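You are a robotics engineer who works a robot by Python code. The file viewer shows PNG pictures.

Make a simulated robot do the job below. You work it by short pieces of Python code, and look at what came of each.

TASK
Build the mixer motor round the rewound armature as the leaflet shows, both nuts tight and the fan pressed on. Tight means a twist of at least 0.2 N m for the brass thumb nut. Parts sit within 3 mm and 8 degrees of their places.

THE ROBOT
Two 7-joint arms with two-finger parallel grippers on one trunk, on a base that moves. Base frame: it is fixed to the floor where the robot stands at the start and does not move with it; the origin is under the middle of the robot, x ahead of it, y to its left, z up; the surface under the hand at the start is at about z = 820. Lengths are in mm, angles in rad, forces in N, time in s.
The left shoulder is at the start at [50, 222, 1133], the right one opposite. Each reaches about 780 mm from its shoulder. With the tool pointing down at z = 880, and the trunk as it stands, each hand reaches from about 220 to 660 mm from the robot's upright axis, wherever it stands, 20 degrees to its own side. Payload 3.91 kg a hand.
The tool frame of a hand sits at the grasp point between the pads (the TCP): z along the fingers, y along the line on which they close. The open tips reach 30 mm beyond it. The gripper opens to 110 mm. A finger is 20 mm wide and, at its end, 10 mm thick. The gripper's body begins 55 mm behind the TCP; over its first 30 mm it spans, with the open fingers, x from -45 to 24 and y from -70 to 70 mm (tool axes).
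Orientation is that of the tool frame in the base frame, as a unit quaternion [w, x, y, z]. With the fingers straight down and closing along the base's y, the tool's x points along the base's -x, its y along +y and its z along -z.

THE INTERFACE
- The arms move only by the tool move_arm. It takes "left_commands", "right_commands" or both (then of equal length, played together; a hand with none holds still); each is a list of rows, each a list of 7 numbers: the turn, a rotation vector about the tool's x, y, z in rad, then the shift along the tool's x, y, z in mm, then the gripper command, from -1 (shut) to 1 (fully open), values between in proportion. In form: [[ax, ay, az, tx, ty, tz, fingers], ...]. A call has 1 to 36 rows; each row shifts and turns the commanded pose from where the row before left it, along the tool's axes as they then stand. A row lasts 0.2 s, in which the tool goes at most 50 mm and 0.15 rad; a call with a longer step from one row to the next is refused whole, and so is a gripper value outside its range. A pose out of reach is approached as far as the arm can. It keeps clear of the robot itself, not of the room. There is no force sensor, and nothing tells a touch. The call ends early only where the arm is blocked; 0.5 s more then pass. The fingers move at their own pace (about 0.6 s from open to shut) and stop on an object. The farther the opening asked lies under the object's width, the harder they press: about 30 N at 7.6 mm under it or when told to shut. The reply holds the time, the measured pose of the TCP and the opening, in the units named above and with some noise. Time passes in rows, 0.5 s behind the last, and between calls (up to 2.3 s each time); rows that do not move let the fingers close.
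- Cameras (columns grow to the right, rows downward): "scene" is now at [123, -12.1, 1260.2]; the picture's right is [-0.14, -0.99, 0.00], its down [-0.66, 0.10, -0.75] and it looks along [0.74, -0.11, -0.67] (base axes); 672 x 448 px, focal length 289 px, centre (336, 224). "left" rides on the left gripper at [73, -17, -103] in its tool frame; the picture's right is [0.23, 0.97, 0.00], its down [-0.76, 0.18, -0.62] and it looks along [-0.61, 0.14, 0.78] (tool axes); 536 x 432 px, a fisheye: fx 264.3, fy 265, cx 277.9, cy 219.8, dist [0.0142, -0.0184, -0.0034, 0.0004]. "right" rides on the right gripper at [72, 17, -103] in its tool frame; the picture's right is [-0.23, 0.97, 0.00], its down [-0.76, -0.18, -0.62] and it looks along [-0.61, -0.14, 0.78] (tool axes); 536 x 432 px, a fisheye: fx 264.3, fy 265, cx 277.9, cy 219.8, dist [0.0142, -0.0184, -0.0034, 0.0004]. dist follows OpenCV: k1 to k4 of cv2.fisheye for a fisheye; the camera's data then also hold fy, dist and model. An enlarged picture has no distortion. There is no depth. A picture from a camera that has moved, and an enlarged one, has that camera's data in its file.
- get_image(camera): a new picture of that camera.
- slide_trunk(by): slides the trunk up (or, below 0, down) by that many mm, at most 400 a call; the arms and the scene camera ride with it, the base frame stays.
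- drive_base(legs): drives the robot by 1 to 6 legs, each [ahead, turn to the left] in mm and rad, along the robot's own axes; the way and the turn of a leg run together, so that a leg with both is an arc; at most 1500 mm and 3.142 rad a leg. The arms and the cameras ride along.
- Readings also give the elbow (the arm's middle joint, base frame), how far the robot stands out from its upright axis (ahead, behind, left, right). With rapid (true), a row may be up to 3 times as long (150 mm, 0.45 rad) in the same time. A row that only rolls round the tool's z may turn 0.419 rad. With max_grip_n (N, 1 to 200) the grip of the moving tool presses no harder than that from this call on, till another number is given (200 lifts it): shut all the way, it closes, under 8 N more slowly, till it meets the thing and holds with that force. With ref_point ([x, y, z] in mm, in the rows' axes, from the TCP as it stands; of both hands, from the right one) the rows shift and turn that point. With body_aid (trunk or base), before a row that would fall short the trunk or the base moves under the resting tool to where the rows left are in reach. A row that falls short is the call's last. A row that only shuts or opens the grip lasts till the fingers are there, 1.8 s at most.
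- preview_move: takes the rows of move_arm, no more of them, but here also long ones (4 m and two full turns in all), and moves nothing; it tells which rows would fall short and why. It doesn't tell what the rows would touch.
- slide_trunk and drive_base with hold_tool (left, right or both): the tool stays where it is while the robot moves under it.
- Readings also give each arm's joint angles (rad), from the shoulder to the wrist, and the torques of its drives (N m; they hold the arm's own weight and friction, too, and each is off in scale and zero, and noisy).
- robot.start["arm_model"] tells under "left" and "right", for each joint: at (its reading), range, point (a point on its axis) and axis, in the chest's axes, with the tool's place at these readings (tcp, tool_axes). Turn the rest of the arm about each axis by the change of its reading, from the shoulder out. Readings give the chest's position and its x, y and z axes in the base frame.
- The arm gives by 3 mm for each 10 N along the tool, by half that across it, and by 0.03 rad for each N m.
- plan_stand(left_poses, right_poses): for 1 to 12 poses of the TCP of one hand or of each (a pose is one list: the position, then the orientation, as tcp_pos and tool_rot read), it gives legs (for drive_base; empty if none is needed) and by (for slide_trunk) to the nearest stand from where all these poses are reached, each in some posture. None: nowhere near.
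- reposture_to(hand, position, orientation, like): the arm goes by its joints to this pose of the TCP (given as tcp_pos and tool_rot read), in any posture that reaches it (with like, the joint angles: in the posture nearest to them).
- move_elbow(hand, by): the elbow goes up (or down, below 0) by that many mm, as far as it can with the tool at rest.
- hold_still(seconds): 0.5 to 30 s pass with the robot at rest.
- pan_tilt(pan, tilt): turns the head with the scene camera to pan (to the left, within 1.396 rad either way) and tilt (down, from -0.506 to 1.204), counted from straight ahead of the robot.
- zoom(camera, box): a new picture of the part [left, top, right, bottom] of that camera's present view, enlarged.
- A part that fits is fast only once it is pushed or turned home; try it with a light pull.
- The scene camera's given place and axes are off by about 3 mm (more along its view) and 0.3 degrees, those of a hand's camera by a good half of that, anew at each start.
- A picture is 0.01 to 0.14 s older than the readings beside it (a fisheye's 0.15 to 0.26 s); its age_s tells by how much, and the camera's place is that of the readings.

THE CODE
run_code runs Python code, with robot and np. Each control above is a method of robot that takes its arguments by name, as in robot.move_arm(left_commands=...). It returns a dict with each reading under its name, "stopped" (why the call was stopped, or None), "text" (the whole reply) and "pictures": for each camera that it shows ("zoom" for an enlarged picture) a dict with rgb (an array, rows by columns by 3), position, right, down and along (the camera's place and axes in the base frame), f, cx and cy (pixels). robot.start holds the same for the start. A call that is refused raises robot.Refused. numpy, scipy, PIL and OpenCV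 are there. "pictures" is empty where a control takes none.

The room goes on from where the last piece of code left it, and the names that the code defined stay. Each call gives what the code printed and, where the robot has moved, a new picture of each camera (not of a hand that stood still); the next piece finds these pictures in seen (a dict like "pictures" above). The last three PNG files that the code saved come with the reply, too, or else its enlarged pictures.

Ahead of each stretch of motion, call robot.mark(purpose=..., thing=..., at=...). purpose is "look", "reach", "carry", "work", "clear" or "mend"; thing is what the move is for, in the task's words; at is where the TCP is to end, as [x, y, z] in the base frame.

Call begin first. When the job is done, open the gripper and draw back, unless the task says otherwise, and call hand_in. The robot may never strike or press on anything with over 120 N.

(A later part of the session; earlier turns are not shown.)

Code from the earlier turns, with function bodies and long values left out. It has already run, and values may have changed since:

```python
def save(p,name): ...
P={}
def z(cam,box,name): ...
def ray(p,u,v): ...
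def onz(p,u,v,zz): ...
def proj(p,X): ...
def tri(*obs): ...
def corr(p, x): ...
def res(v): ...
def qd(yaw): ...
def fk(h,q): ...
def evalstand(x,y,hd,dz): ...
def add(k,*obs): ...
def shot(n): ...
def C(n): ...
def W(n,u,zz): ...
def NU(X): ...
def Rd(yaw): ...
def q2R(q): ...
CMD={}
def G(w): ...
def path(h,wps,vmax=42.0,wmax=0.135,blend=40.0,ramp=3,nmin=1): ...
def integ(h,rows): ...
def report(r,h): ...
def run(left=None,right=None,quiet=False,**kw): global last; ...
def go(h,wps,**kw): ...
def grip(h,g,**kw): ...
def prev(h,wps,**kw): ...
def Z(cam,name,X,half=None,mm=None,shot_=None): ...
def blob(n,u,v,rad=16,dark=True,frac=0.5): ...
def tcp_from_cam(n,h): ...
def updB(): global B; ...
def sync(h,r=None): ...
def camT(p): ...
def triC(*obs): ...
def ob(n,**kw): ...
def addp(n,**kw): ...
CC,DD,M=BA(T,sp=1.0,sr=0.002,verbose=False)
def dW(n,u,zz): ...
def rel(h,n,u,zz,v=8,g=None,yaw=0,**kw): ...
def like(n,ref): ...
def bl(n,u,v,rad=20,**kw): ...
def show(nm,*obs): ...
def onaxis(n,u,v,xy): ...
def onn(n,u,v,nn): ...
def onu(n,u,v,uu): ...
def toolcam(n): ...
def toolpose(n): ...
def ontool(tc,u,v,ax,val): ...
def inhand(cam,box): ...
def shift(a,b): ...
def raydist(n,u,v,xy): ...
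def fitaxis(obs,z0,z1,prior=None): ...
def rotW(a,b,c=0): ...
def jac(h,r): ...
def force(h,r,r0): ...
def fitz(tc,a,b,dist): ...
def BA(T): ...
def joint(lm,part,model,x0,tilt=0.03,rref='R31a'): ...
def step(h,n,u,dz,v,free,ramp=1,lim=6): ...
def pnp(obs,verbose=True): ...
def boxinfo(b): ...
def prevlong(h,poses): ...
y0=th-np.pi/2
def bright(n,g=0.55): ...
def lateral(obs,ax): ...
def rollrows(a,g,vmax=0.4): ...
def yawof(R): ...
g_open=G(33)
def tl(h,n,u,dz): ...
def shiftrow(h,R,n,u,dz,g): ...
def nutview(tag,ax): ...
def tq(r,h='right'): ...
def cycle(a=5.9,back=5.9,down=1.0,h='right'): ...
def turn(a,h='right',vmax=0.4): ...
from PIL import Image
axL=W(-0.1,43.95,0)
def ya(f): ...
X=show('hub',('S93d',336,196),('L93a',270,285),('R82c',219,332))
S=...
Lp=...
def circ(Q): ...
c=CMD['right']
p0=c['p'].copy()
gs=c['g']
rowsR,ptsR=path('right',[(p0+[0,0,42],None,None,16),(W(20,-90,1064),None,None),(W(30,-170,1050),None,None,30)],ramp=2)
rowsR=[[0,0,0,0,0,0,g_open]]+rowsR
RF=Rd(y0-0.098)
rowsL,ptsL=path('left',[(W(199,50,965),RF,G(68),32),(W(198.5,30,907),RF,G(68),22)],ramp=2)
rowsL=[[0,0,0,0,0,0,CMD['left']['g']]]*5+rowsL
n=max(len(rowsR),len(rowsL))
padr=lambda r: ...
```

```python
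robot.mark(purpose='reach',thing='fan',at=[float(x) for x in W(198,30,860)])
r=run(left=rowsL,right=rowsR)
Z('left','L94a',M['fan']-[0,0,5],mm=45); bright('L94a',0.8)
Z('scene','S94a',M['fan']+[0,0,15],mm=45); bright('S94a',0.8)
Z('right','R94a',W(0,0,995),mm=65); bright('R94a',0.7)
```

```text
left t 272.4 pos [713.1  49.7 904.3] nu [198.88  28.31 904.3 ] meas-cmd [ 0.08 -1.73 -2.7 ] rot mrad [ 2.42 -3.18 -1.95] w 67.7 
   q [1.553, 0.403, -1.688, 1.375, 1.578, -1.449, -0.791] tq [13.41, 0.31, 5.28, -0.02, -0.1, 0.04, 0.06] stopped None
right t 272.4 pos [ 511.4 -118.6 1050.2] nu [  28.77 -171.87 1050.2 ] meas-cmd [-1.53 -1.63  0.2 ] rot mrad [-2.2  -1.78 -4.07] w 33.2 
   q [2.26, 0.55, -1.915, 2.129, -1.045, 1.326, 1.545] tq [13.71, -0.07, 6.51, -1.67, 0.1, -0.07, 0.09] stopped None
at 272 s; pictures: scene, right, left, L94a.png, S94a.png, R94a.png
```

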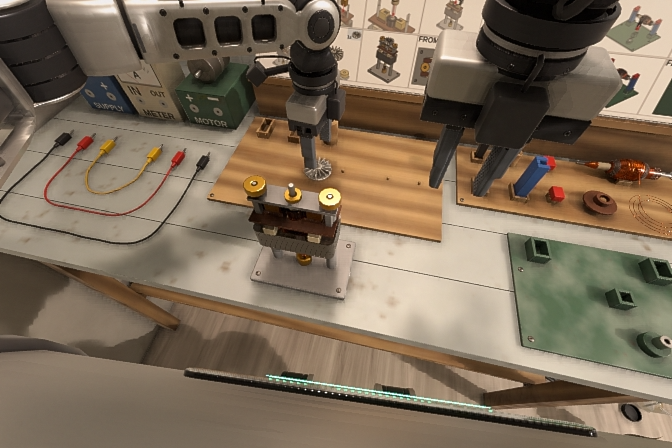

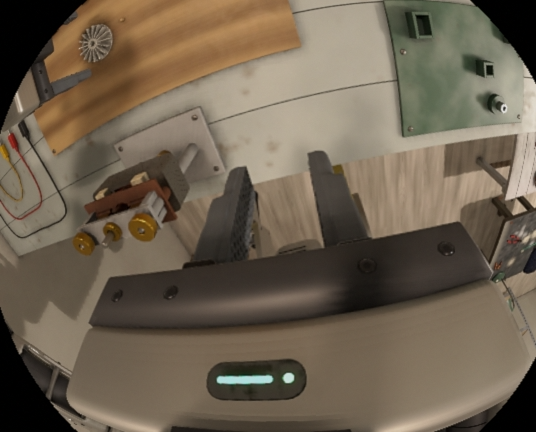

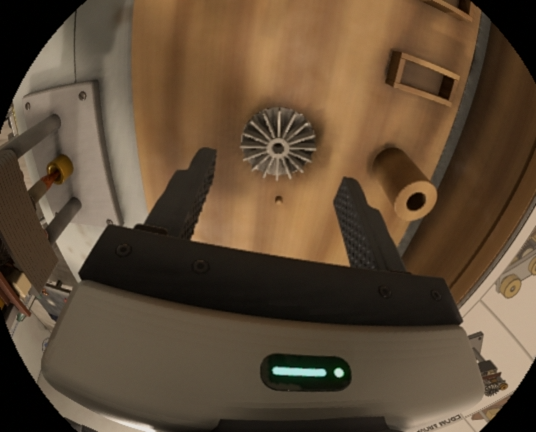

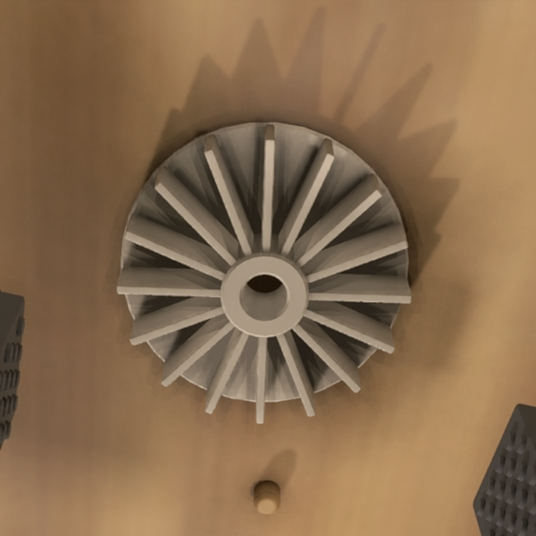

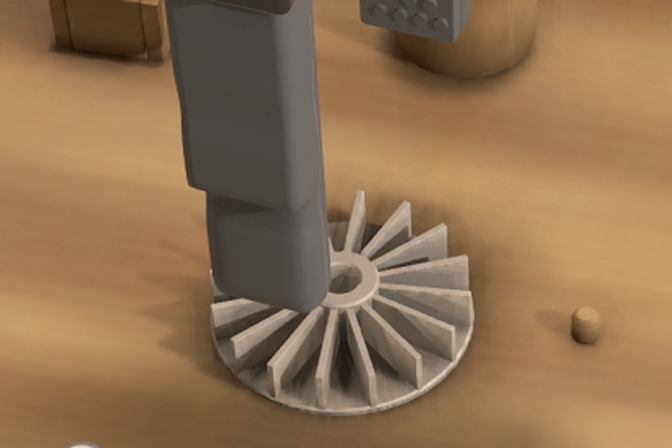

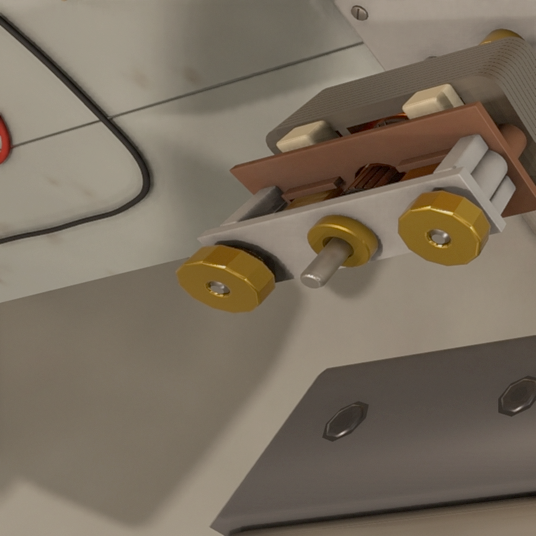

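```python
tc=toolcam('L94a')
T=[(269,140),(330,153),(380,189),(407,244),(410,299),(393,350),(357,391),(311,416),(260,423),(209,413),(164,384),(131,340),(118,289),(127,235),(158,184),(208,150)]
for zz in (63,64,65,66):
    Q=np.array([ontool(tc,u,v,2,zz)[:2] for u,v in T]); c_,r_=circ(Q); ang=np.arctan2(*(Q-c_).T[::-1])
    print(zz,'hub',ontool(tc,264,295,2,zz),'tips',c_,r_,'phase',np.degrees(np.angle(np.exp(16j*ang).mean())/16))
show('hub',('L94a',264,295),('S94a',342,278))
p,R=toolpose('L94a'); print(NU(p))
```

```text
63 hub [ 4.66 -1.45 63.  ] tips [ 4.86 -1.3 ] 26.05846253948531 phase -11.14785137856083
64 hub [ 4.24 -1.35 64.  ] tips [ 4.45 -1.2 ] 26.213429887980993 phase -11.147851378560826
65 hub [ 3.83 -1.25 65.  ] tips [ 4.03 -1.09] 26.368397236476692 phase -11.147851378560828
66 hub [ 3.41 -1.15 66.  ] tips [ 3.62 -0.99] 26.523364584972377 phase -11.147851378560832
hub nuz [197.64  30.22 839.19] [0.97, 0.97]
[197.99  27.22 904.72]
at 272 s; pictures: none, as the robot has not moved
```

```python
r=go('left',[(W(197.4,32.3,862.3),None,None,15)],ramp=2)
print(r['left_joint torques'])
z('left',[215,110,340,235],'L95a')['shot']='L95'; bright('L95a',0.8)
Z('scene','S95a',M['fan']+[0,0,0],mm=35); bright('S95a',0.8)
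```

```text
left t 273.8 pos [712.   53.6 860.5] nu [197.13  31.96 860.5 ] meas-cmd [-0.32 -0.29 -1.8 ] rot mrad [ 5.61 -0.76 -1.95] w 67.7 
   q [1.497, 0.398, -1.749, 1.354, 1.548, -1.358, -0.798] tq [13.75, 0.14, 5.3, 0.24, 0.01, 0.04, 0.01] stopped None
[13.75, 0.14, 5.3, 0.24, 0.01, 0.04, 0.01]
at 274 s; pictures: scene, left, L95a.png, S95a.png
```

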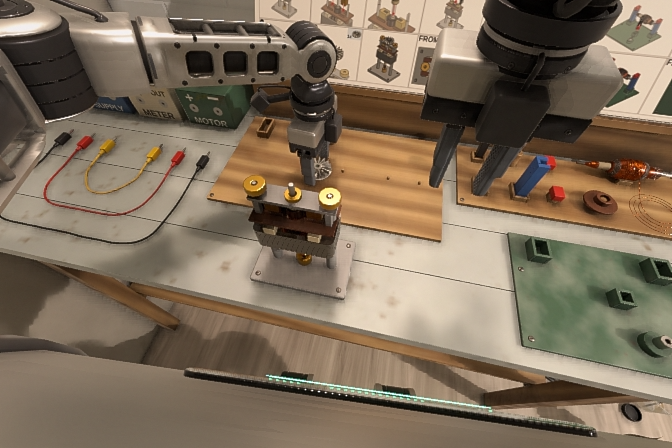

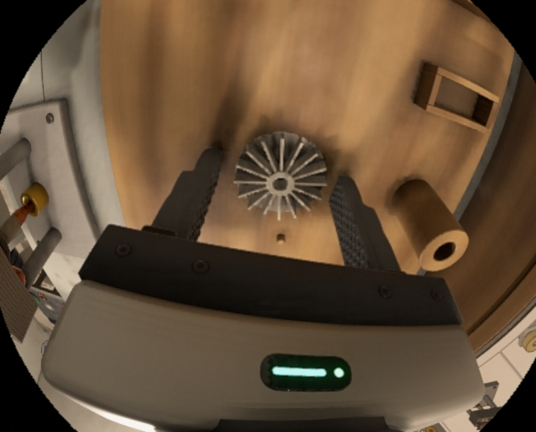

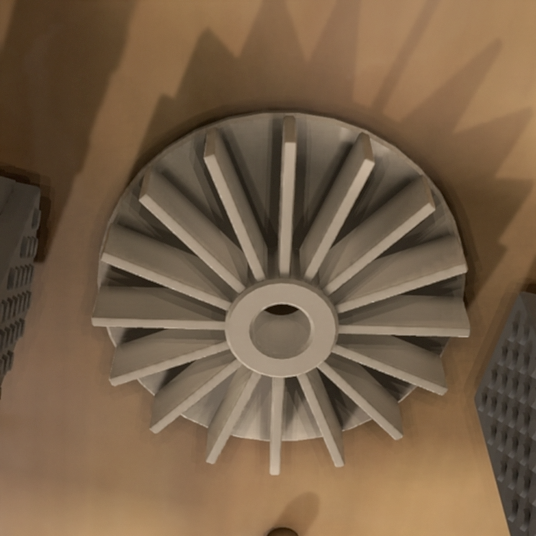

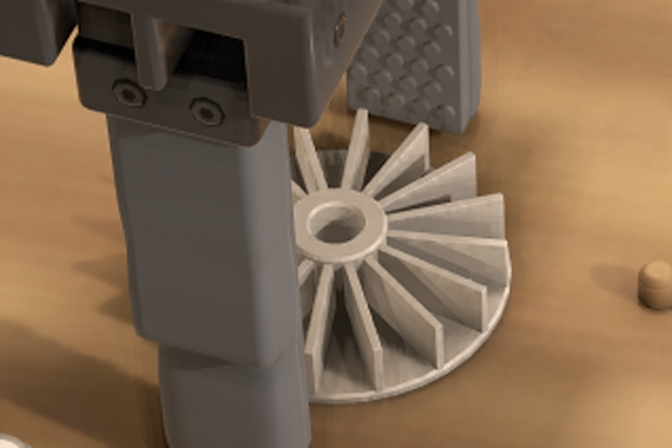

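```python
tc=toolcam('L95a')
T=[(289,143),(367,164),(432,207),(465,269),(468,333),(445,391),(399,437),(339,466),(274,473),(210,461),(154,430),(112,381),(93,321),(105,256),(143,198),(210,157)]
for zz in (19,20,21,22):
    Q=np.array([ontool(tc,u,v,2,zz)[:2] for u,v in T]); c_,r_=circ(Q); ang=np.arctan2(*(Q-c_).T[::-1])
    print(zz,'hub',ontool(tc,280,331,2,zz),'tips',c_,r_,'phase',np.degrees(np.angle(np.exp(16j*ang).mean())/16))
```

```text
19 hub [ 2.24  0.26 19.  ] tips [2.89 0.37] 25.541170148960756 phase -11.054090311801236
20 hub [ 1.66  0.41 20.  ] tips [2.32 0.52] 25.74689094682721 phase -11.054090311801238
21 hub [ 1.08  0.56 21.  ] tips [1.74 0.67] 25.952611744693677 phase -11.05409031180124
22 hub [ 0.5   0.71 22.  ] tips [1.16 0.82] 26.158332542560125 phase -11.054090311801238
at 274 s; pictures: none, as the robot has not moved
```

```python
r=grip('left',-1,max_grip_n=200)
z('left',[215,110,340,235],'L96a')['shot']='L96'; bright('L96a',0.8)
```

```text
left t 274.8 pos [711.9  53.6 860.6] nu [197.03  31.95 860.6 ] meas-cmd [-0.42 -0.29 -1.7 ] rot mrad [ 2.8  -0.38 -1.95] w 52.4 
   q [1.497, 0.398, -1.749, 1.354, 1.548, -1.358, -0.799] tq [13.86, 0.14, 5.21, 0.02, -0.02, -0.06, 0.03] stopped None
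at 275 s; pictures: scene, left, L96a.png
```

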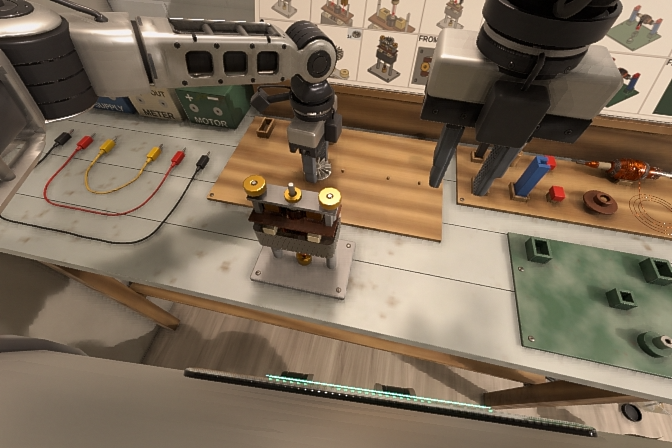

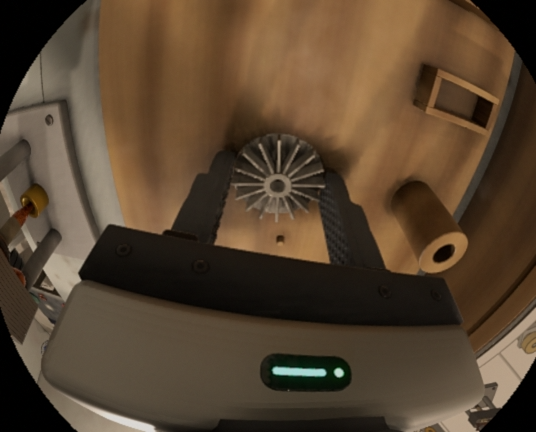

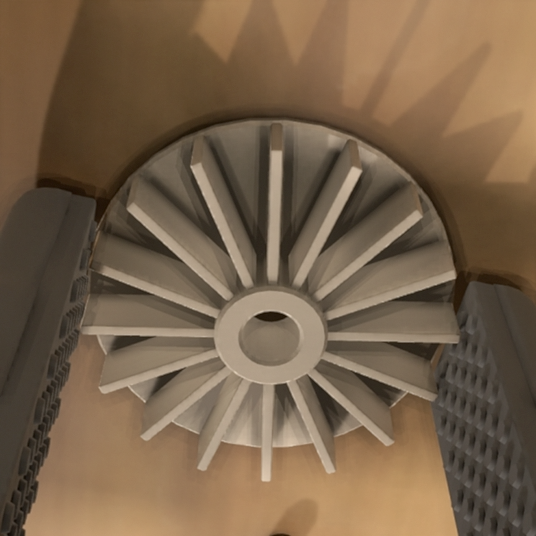

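```python
tc=toolcam('L96a'); hubT=ontool(tc,269,338,2,22); print('hub in tool',hubT)
axS=W(0.2,-0.4,0)
RP=Rd(y0-0.196)
tgt=axS-RP.apply([hubT[0],hubT[1],0]); tgt[2]=1054
p0=CMD['left']['p'].copy()
wps=[(p0+[0,0,25],None,None,14),(W(175,27,980),None,None),(W(85,12,1074),RP,None),(tgt+[0,0,14],RP,None,28),(tgt,RP,None,9)]
rows,pts=path('left',wps,ramp=2); print(np.round([NU(p) for p in pts]))
pv=robot.preview_move(left_commands=rows+[[0,0,0,0,0,35,-1]]); print(pv['text'])
if 'every row' in pv['text']:
    robot.mark(purpose='carry',thing='fan onto the shaft',at=[float(x) for x in tgt-[0,0,12]])
    r=run(left=rows); free=r
    z('left',[200,70,360,235],'L97a')['shot']='L97'; bright('L97a',0.7)
    Z('scene','S97a',axS+[0,0,1012],mm=42); bright('S97a',0.8)
    Z('right','R97a',axS+[0,0,1008],mm=55); bright('R97a',0.7)
```

```text
hub in tool [-0.96 -0.53 22.  ]
[[ 197.   32.  866.]
 [ 197.   32.  876.]
 [ 194.   31.  899.]
 [ 186.   30.  934.]
 [ 173.   27.  972.]
 [ 151.   23. 1005.]
 [ 122.   18. 1035.]
 [  94.   14. 1061.]
 [  66.    9. 1072.]
 [  39.    6. 1071.]
 [  15.    2. 1068.]
 [   2.    1. 1062.]
 [   1.    0. 1056.]
 [   1.    0. 1054.]]
every row is in reach
left t 278.1 pos [ 514.9   55.5 1050.7] nu [   2.58    0.29 1050.7 ] meas-cmd [ 1.62 -0.43 -3.3 ] rot mrad [-3.4   4.95 -0.  ] w 52.4 
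   q [1.866, 0.6, -1.477, 2.155, 1.923, -1.646, -0.279] tq [9.37, -0.52, 4.77, -1.55, -0.13, 0.05, 0.07] stopped None
at 278 s; pictures: scene, left, L97a.png, S97a.png, R97a.png
```

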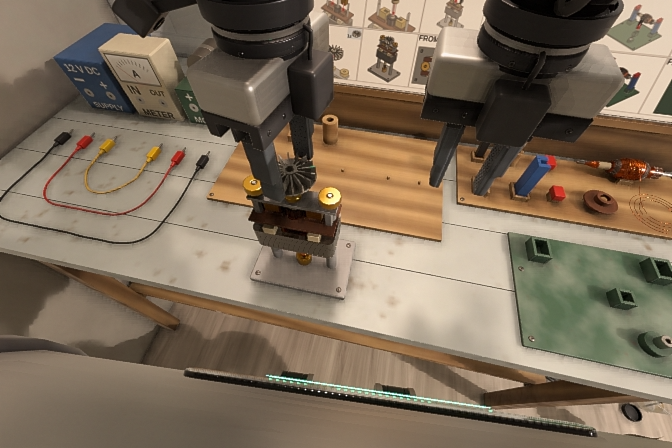

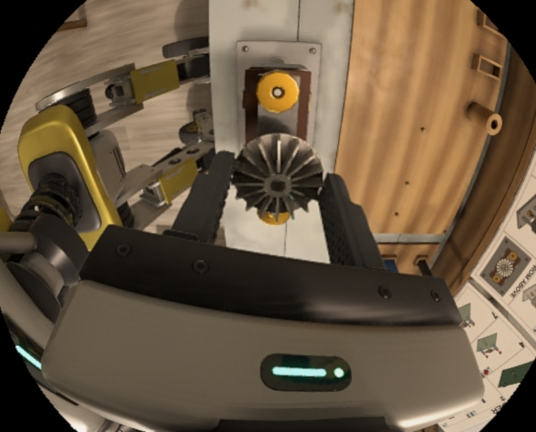

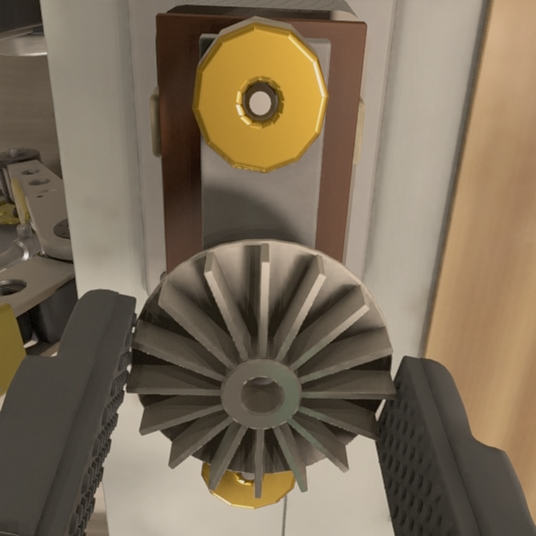

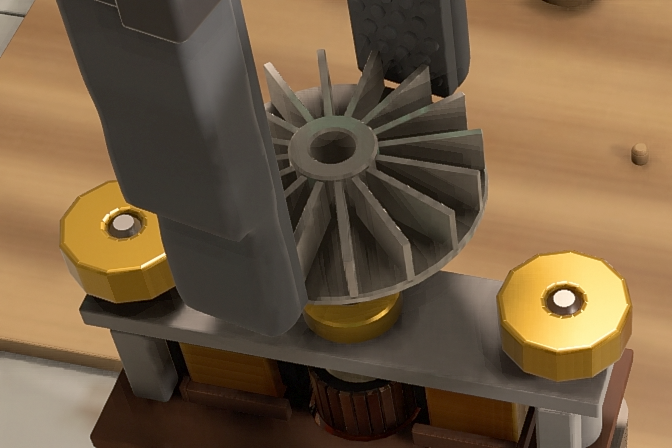

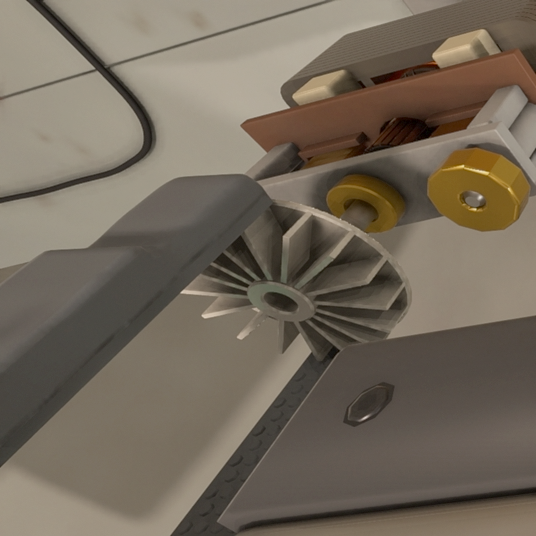

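```python
show('hub',('L97a',261,394),('S97a',332,146),('R97a',280,301))
show('studL',('L97a',260,102),('S97a',123,223),('R94a',217,289))
show('studR',('S97a',564,298),('R97a',475,200))
show('shaft tip',('R94a',311,281),('L87a',369,481))
axR_=W(0.1,-44.05,0)
print('L: hub',raydist('L97a',261,394,axS),'studL',raydist('L97a',260,102,axL),'nutR',raydist('L97a',248,475,axR_))
print('S: hub',raydist('S97a',332,146,axS),'studL',raydist('S97a',123,223,axL),'studR',raydist('S97a',564,298,axR_),'bearing',raydist('S97a',304,305,axS),raydist('S97a',402,310,axS))
print('R: hub',raydist('R97a',280,301,axS),'tip',raydist('R94a',311,281,axS),'studR',raydist('R97a',475,200,axR_),raydist('R94a',440,238,axR_),'studL',raydist('R94a',217,289,axL))
lateral([('L97a',261,394,0),('S97a',332,146,0),('R97a',280,301,0)],axS)
for n_ in ('L97a','S97a','R97a'): print(n_,NU(C(n_)['position']))
```

```text
hub nuz [   1.87   -1.91 1030.62] [0.45, 0.39, 0.45]
studL nuz [  -0.04   44.04 1001.09] [0.44, 0.51, 0.46]
studR nuz [   0.69  -44.21 1000.75] [0.62, 0.62]
shaft tip nuz [  -0.02   -0.44 1008.78] [0.4, 0.4]
L: hub -1.2391440055403766 studL 0.32730988929207605 nutR 0.6262965756542762
S: hub 1.8465696026169596 studL -0.23568486349090279 studR -0.10545698763936961 bearing -9.083166395976669 9.70285647447259
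R: hub 0.9972184935170958 tip 0.013427543861070035 studR -0.07188998911642841 0.054659631033942446 studL 0.2434489546322709
offset n,u [ 1.51 -1.22] res [0.23 0.1  0.21]
L97a [  -0.78   74.92 1157.35]
S97a [-195.56  -94.   1246.72]
R97a [  98.2  -189.78 1153.01]
at 278 s; pictures: none, as the robot has not moved
```

```python
r=rel('left',-1.5,1.3,-8,v=4); print(force('left',r,free)); free=r
z('left',[200,70,360,235],'L98a')['shot']='L98'; bright('L98a',0.7)
Z('scene','S98a',axS+[0,0,1012],mm=42); bright('S98a',0.8)
Z('right','R98a',axS+[0,0,1008],mm=55); bright('R98a',0.7)
```

```text
left t 279.3 pos [ 514.4   57.  1043.3] nu [   1.83    1.68 1043.3 ] meas-cmd [ 2.38 -0.47 -2.7 ] rot mrad [-3.4   4.95 -0.  ] w 52.4 
   q [1.85, 0.609, -1.487, 2.171, 1.902, -1.635, -0.278] tq [9.47, -0.06, 4.47, -1.99, -0.06, -0.1, 0.02] stopped None
[-1.41 -1.26 -0.58  0.05]
at 279 s; pictures: scene, left, L98a.png, S98a.png, R98a.png
```

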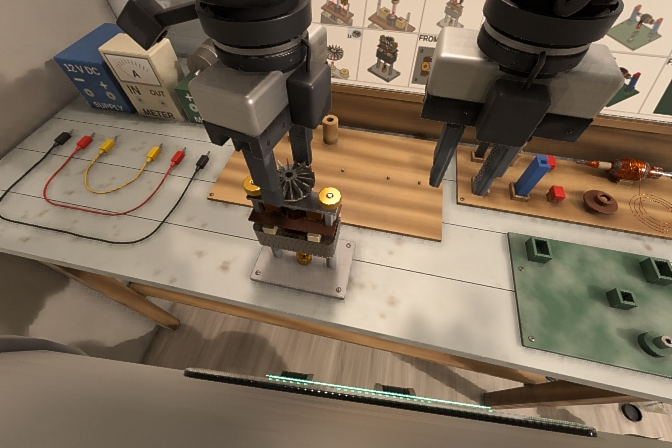

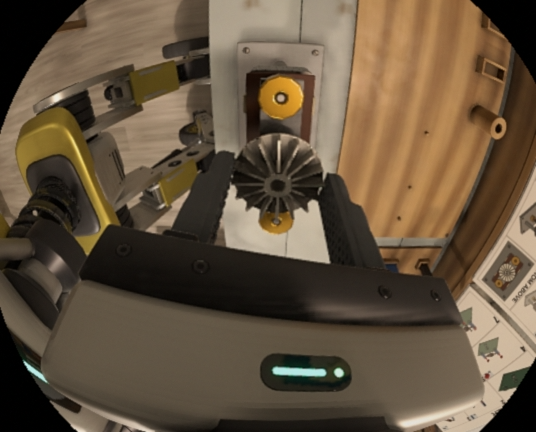

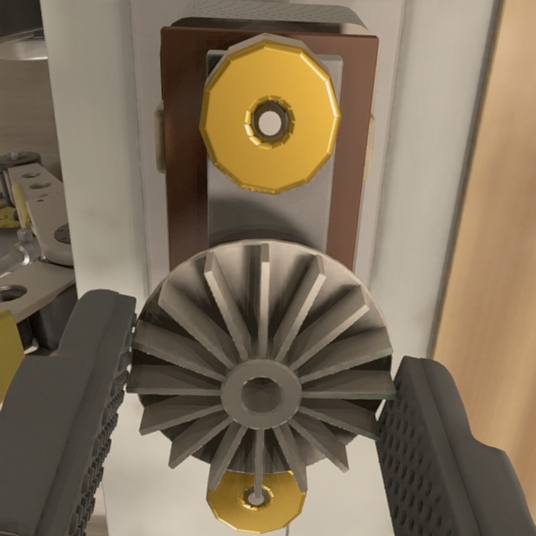

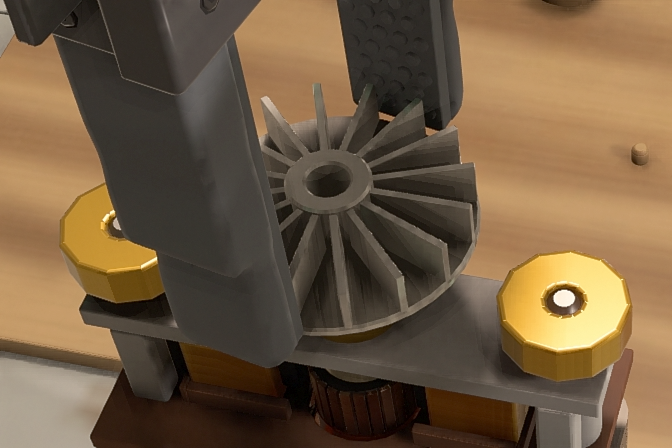

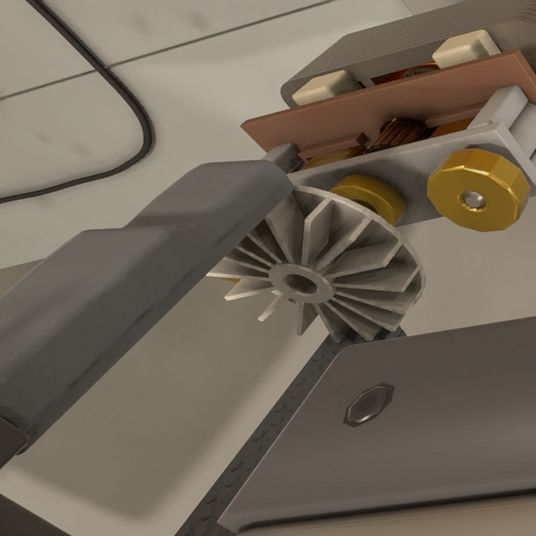

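```python
show('hub',('L98a',261,394),('S98a',328,181),('R98a',302,283))
print('L: hub',raydist('L98a',261,394,axS),'studL',raydist('L98a',269,122,axL),'nutR',raydist('L98a',256,497,axR_))
print('S: hub',raydist('S98a',328,181,axS),'studR',raydist('S98a',564,298,axR_))
print('R: hub',raydist('R98a',302,283,axS))
lateral([('L98a',261,394,0),('S98a',328,181,0),('R98a',302,283,0)],axS)
```

```text
hub nuz [   0.83   -0.29 1022.1 ] [0.47, 0.55, 0.89]
L: hub -1.0359689833874324 studL -1.2767106017617755 nutR -1.2245066224367207
S: hub 0.019710339987220493 studR -0.10299819747277006
R: hub -0.2344382221189889
offset n,u [ 0.43 -0.11] res [-0.61 -0.27 -0.56]
at 279 s; pictures: none, as the robot has not moved
```

```python
robot.mark(purpose='work',thing='fan (press onto the shaft)',at=[float(x) for x in W(1.5,1.5,1028)])
ok=step('left',0,0,-6,3,free)
if ok: ok=step('left',0,0,-4,3,free)
def fanview(t):
    z('left',[235,140,325,230],'L%sa'%t)['shot']='L%s'%t; bright('L%sa'%t,0.6)
    Z('scene','S%sa'%t,axS+[0,0,1005],mm=30); bright('S%sa'%t,0.7)
    Z('right','R%sa'%t,axS+[0,0,1003],mm=40); bright('R%sa'%t,0.65)
fanview('99')
```

```text
tcp [   0.87    1.41 1039.1 ] cmd z 1040.0 F [ 2.12  1.33  1.64 -0.06]
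tcp [   0.57    1.97 1034.6 ] cmd z 1036.0 F [ 3.09 -1.17  1.26 -0.09]
at 281 s; pictures: scene, left, L99a.png, S99a.png, R99a.png
```

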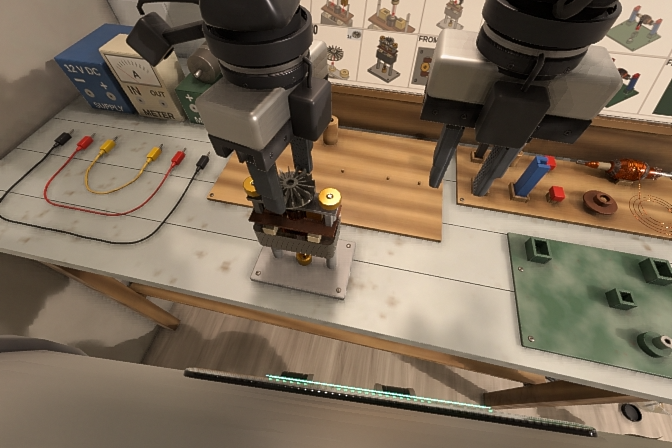

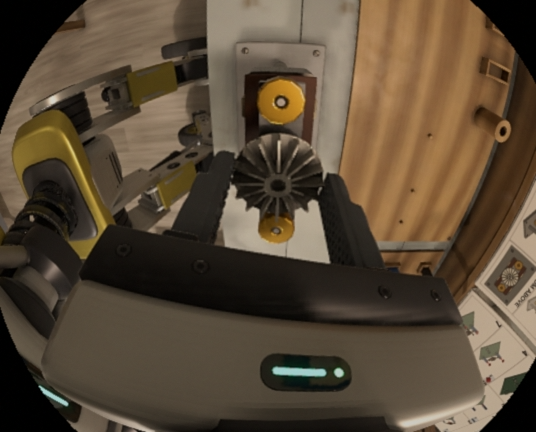

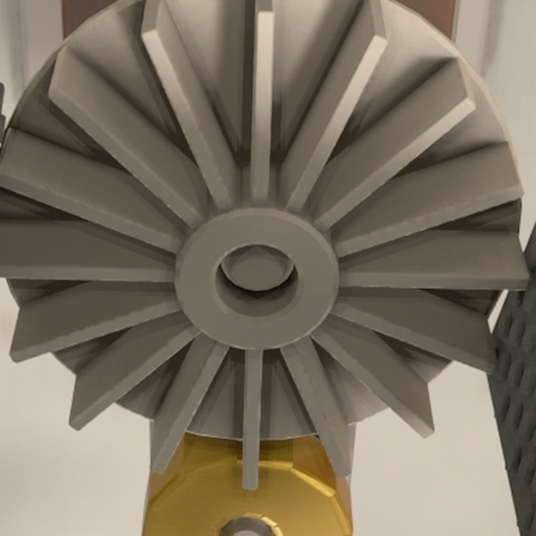

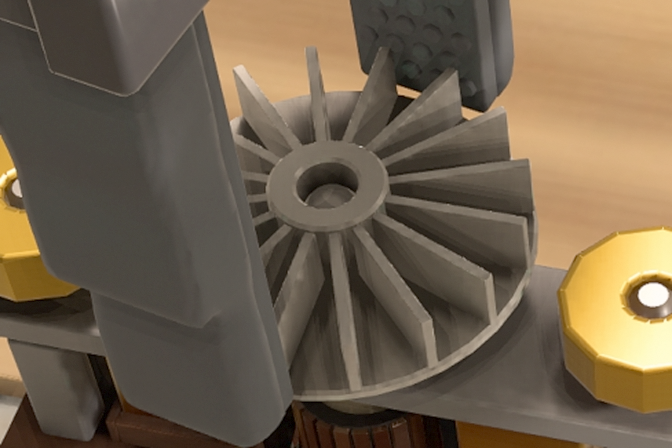

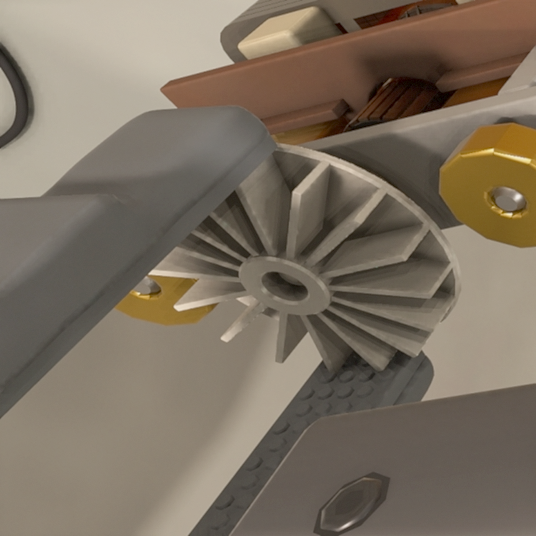

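```python
show('hub',('S99a',328,184),('R99a',285,286))
ok=step('left',0.3,0,-5,3,free,lim=25)
if ok: ok=step('left',0,0,-4,3,free,lim=25)
P_old=None
def fanview(t):
    for cam,nm,kw in (('scene','S',30),('right','R',40)):
        q=Z(cam,'%s%sa'%(nm,t),axS+[0,0,1003],mm=kw,shot_=nm+t); bright('%s%sa'%(nm,t),0.7)
    z('left',[235,140,325,230],'L%sa'%t)['shot']='L%s'%t; bright('L%sa'%t,0.6)
fanview('A0')
```

```text
hub nuz [   0.36   -0.43 1012.25] [0.38, 0.38]
tcp [   0.31    1.11 1029.  ] cmd z 1031.0 F [ 2.34 -0.14  0.87 -0.  ]
tcp [   0.48    2.46 1028.5 ] cmd z 1027.0 F [ 1.37  1.73  6.97 -0.12]
at 283 s; pictures: scene, left, SA0a.png, RA0a.png, LA0a.png
```

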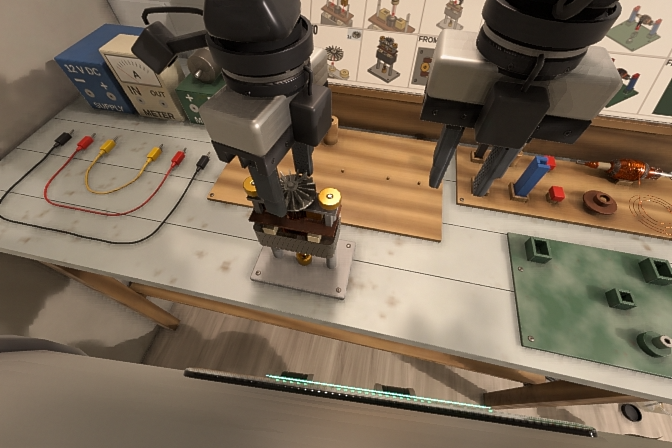

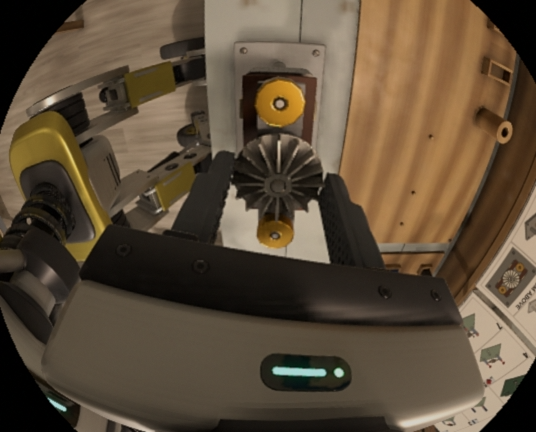

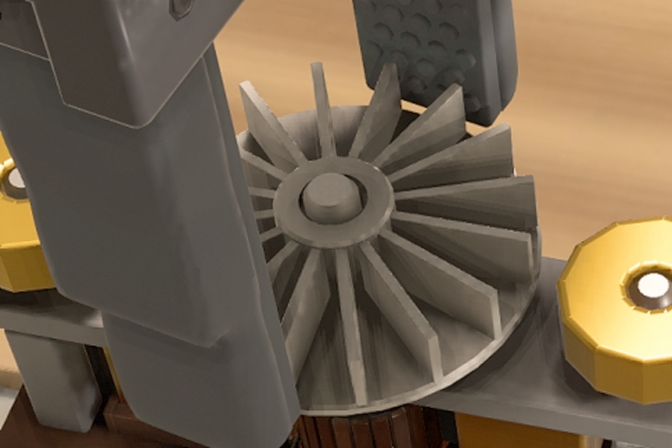

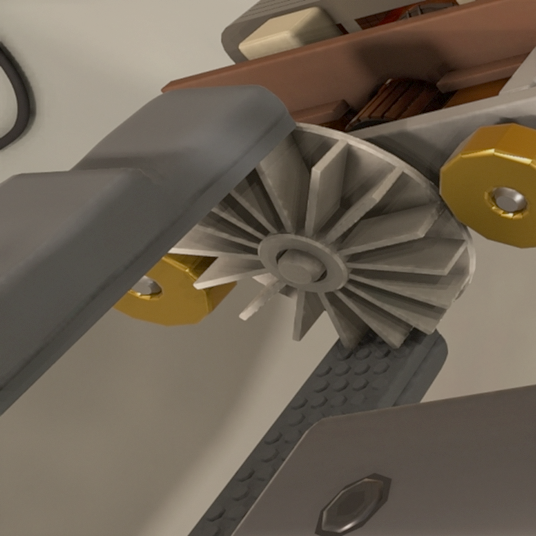

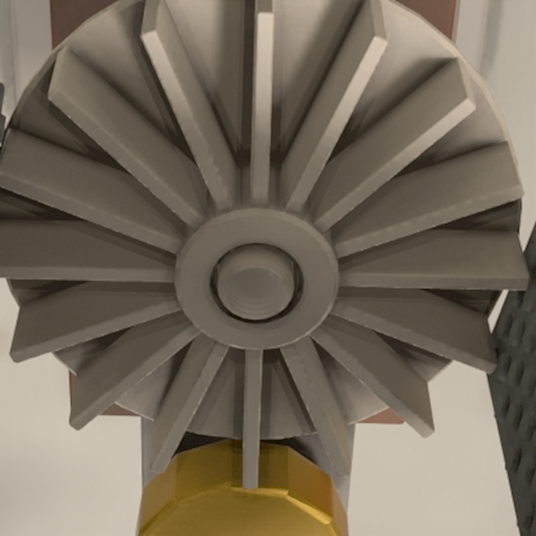

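```python
show('hub',('SA0a',333,201),('RA0a',303,263)); show('tip',('SA0a',329,189),('RA0a',295,265))
ok=step('left',0,0,-6,3,free,lim=60)
fanview('A1')
```

```text
hub nuz [   0.69   -0.56 1006.48] [0.51, 0.51]
tip nuz [   1.45   -0.02 1007.71] [0.66, 0.66]
tcp [   0.92    0.51 1028.6 ] cmd z 1021.0 F [ 1.46 -0.79 22.08 -0.02]
at 284 s; pictures: scene, SA1a.png, RA1a.png, LA1a.png
```

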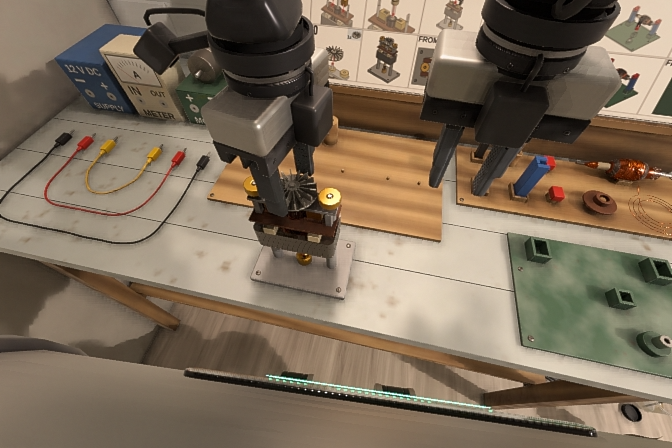

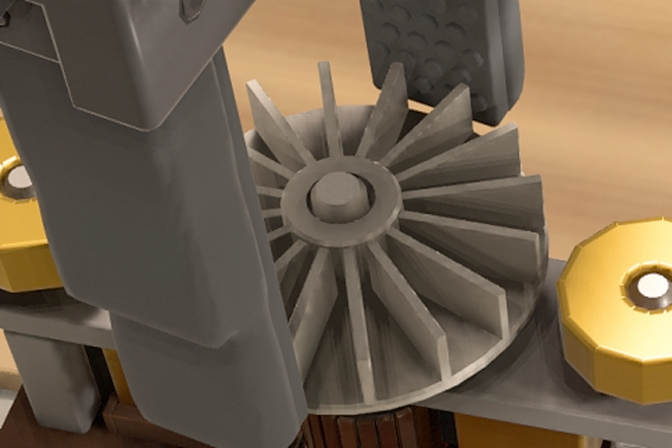

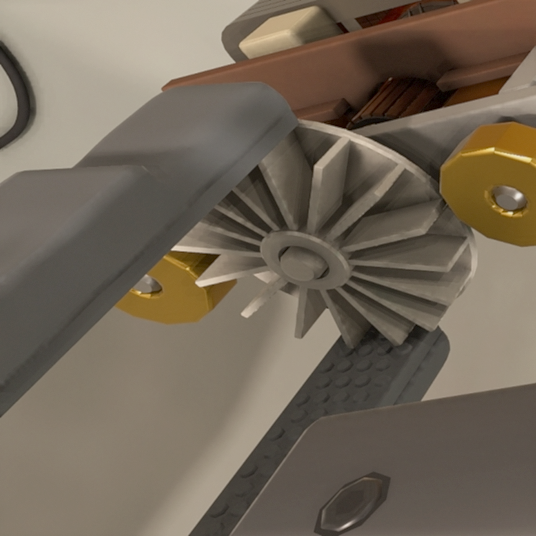

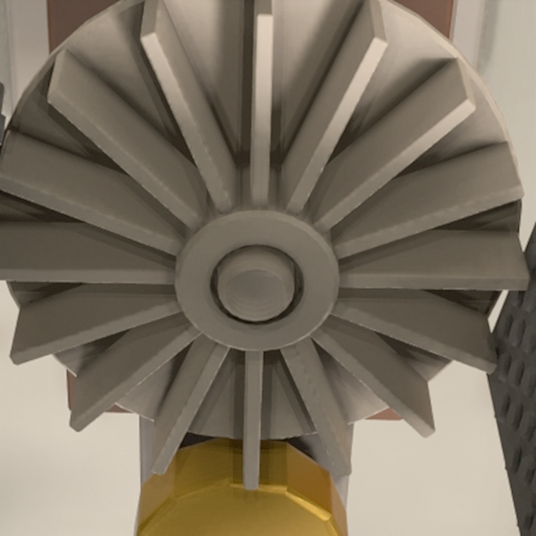

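```python
ok=step('left',0,0,13,4,free,ramp=1.5,lim=60)
fanview('A2')
```

```text
tcp [   0.94    0.41 1028.9 ] cmd z 1034.0 F [ 4.19  0.16 -8.1  -0.1 ]
at 285 s; pictures: scene, SA2a.png, RA2a.png, LA2a.png
```

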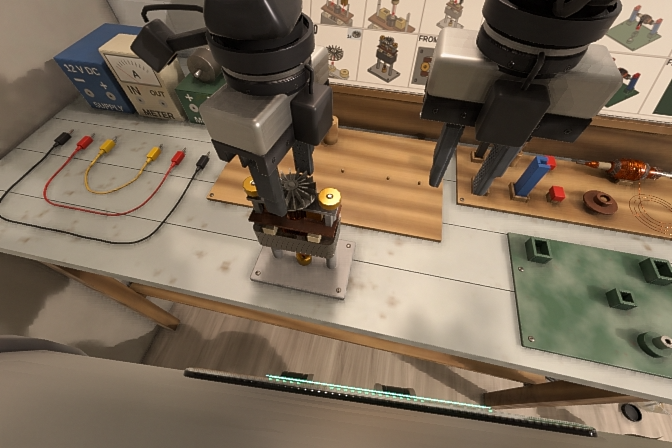

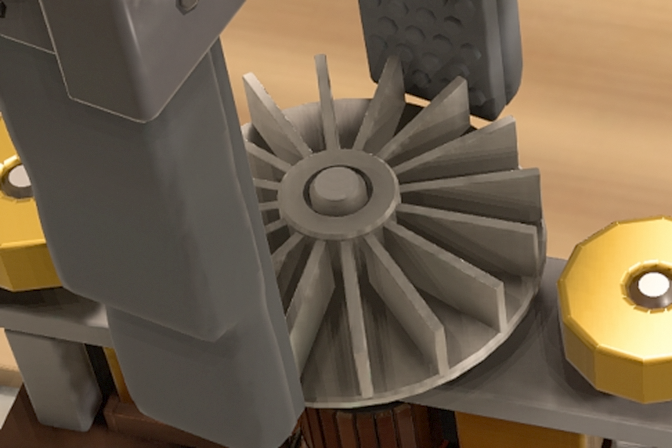

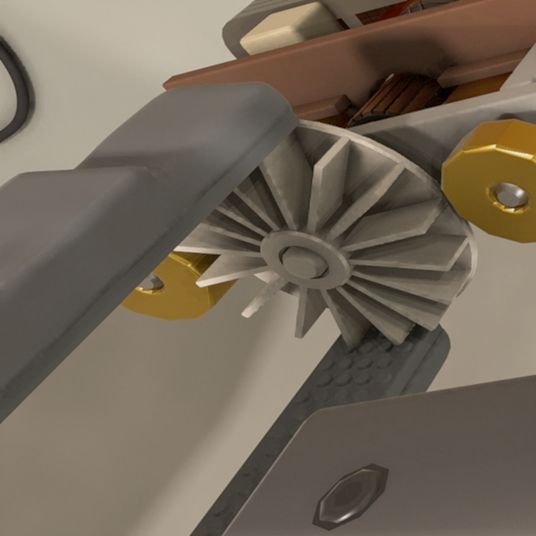

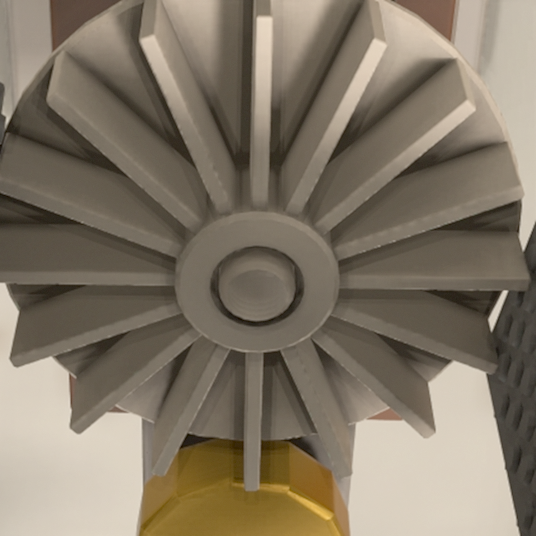

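```python
ok=step('left',0,0,3,3,free,ramp=1,lim=60)
fanview('A3')
def crop(n,c,h=70,s=4): 
    a=(255*(P[n]['rgb']/255.)**0.7).astype(np.uint8); return np.array(Image.fromarray(a[c[1]-h:c[1]+h,c[0]-h:c[0]+h]).resize((2*h*s//2*1,2*h*s//2*1),Image.BICUBIC))
Image.fromarray(np.vstack([np.hstack([crop(n,(338,195),s=5) for n in ('SA0a','SA1a','SA2a','SA3a')]),np.hstack([crop(n,(303,262),s=5) for n in ('RA0a','RA1a','RA2a','RA3a')])])).save('cmpA3.png')
```

```text
tcp [   1.28    1.38 1034.5 ] cmd z 1037.0 F [ 1.05  1.78 -2.16 -0.04]
at 286 s; pictures: scene, left, RA3a.png, LA3a.png, cmpA3.png
```

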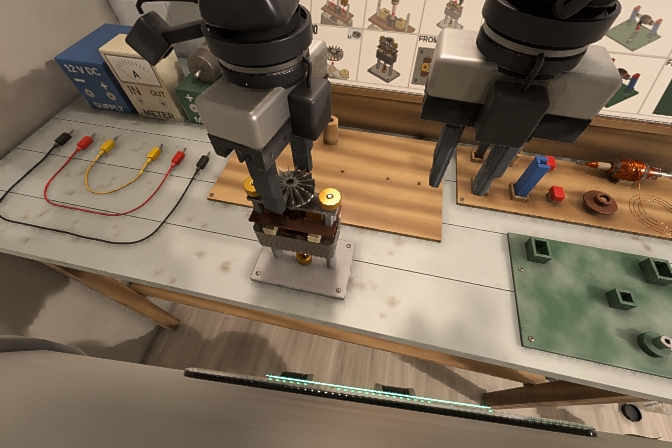

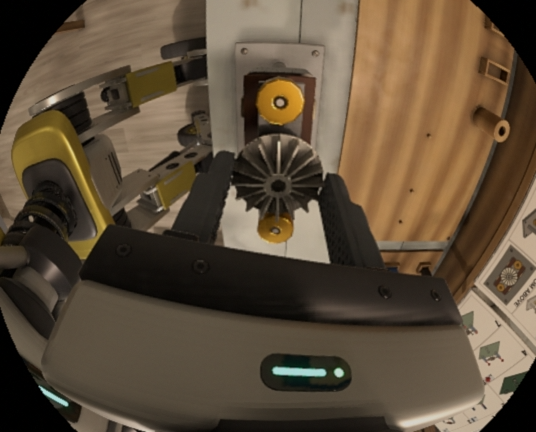

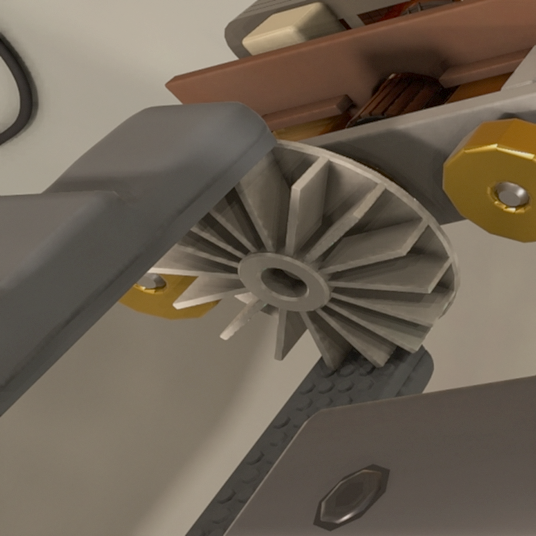

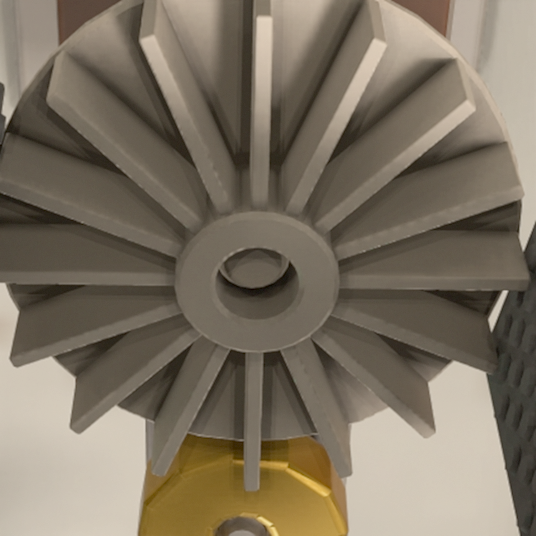

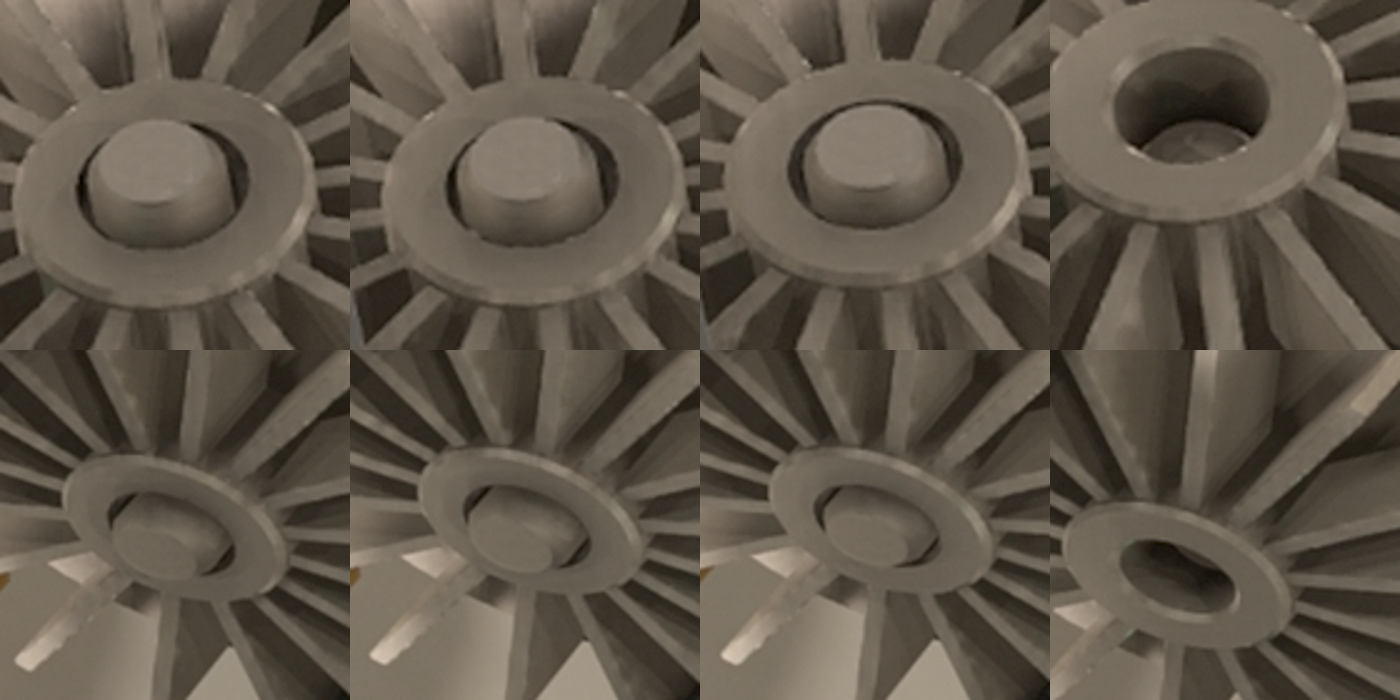

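```python
import cv2
def tm(a,b,c,h,s=14):
    A=cv2.cvtColor(P[a]['rgb'],cv2.COLOR_RGB2GRAY).astype(np.float32);Bq=cv2.cvtColor(P[b]['rgb'],cv2.COLOR_RGB2GRAY).astype(np.float32)
    t=A[c[1]-h:c[1]+h,c[0]-h:c[0]+h]; y0_,x0_=max(0,c[1]-h-s),max(0,c[0]-h-s); w=Bq[y0_:c[1]+h+s,x0_:c[0]+h+s]
    k=4; t=cv2.resize(t,None,fx=k,fy=k,interpolation=cv2.INTER_CUBIC); w=cv2.resize(w,None,fx=k,fy=k,interpolation=cv2.INTER_CUBIC)
    m=cv2.matchTemplate(w,t,cv2.TM_CCOEFF_NORMED); _,q,_,l=cv2.minMaxLoc(m)
    return np.array([l[0]/k+x0_-(c[0]-h),l[1]/k+y0_-(c[1]-h)]),round(q,2)
for a,b in (('SA0a','SA1a'),('SA1a','SA2a'),('SA1a','SA3a')):
    print(a,b,'nut',tm(a,b,(610,330),45),'tip',tm(a,b,(338 if a=='SA1a' else 329,197),13),'blade',tm(a,b,(480,200),35),'commutator',tm(a,b,(375,432),12,s=4))
for a,b in (('RA0a','RA1a'),('RA1a','RA2a'),('RA1a','RA3a')):
    print(a,b,'nut',tm(a,b,(490,180),35),'tip',tm(a,b,(300,264),11),'blade',tm(a,b,(390,230),35),'commutator',tm(a,b,(400,100),16))
Image.fromarray(np.hstack([crop(n,(400,100),h=60,s=6) for n in ('RA0a','RA1a','RA2a','RA3a')])).save('cmpA4.png')
```

```text
SA0a SA1a nut (array([-0.5 ,  0.25]), 1.0) tip (array([ 8., -1.]), 0.99) blade (array([ 6.75, -0.5 ]), 0.98) commutator (array([ 4., -4.]), 0.48)
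SA1a SA2a nut (array([ 0.75, -1.  ]), 1.0) tip (array([-1., -5.]), 0.99) blade (array([-2.5, -7. ]), 0.99) commutator (array([-1.5, -4. ]), 0.8)
SA1a SA3a nut (array([ 1.  , -0.75]), 1.0) tip (array([-14.  ,   8.75]), 0.92) blade (array([-14. ,  13.5]), 0.26) commutator (array([ 4., -4.]), 0.06)
RA0a RA1a nut (array([ 0. , -1.5]), 1.0) tip (array([ 3. , -2.5]), 0.99) blade (array([ 2.25, -3.25]), 0.99) commutator (array([ 0.75, -1.5 ]), 0.94)
RA1a RA2a nut (array([ 1.5, -3. ]), 0.99) tip (array([ 2.  , -1.75]), 0.96) blade (array([ 0. , -0.5]), 0.99) commutator (array([ 1.5 , -3.25]), 0.95)
RA1a RA3a nut (array([ 2.5, -3.5]), 0.98) tip (array([-1.5, -1.5]), 0.63) blade (array([-12.5,  14. ]), 0.58) commutator (array([ 1.5 , -3.25]), 0.95)
at 286 s; pictures: cmpA4.png
```

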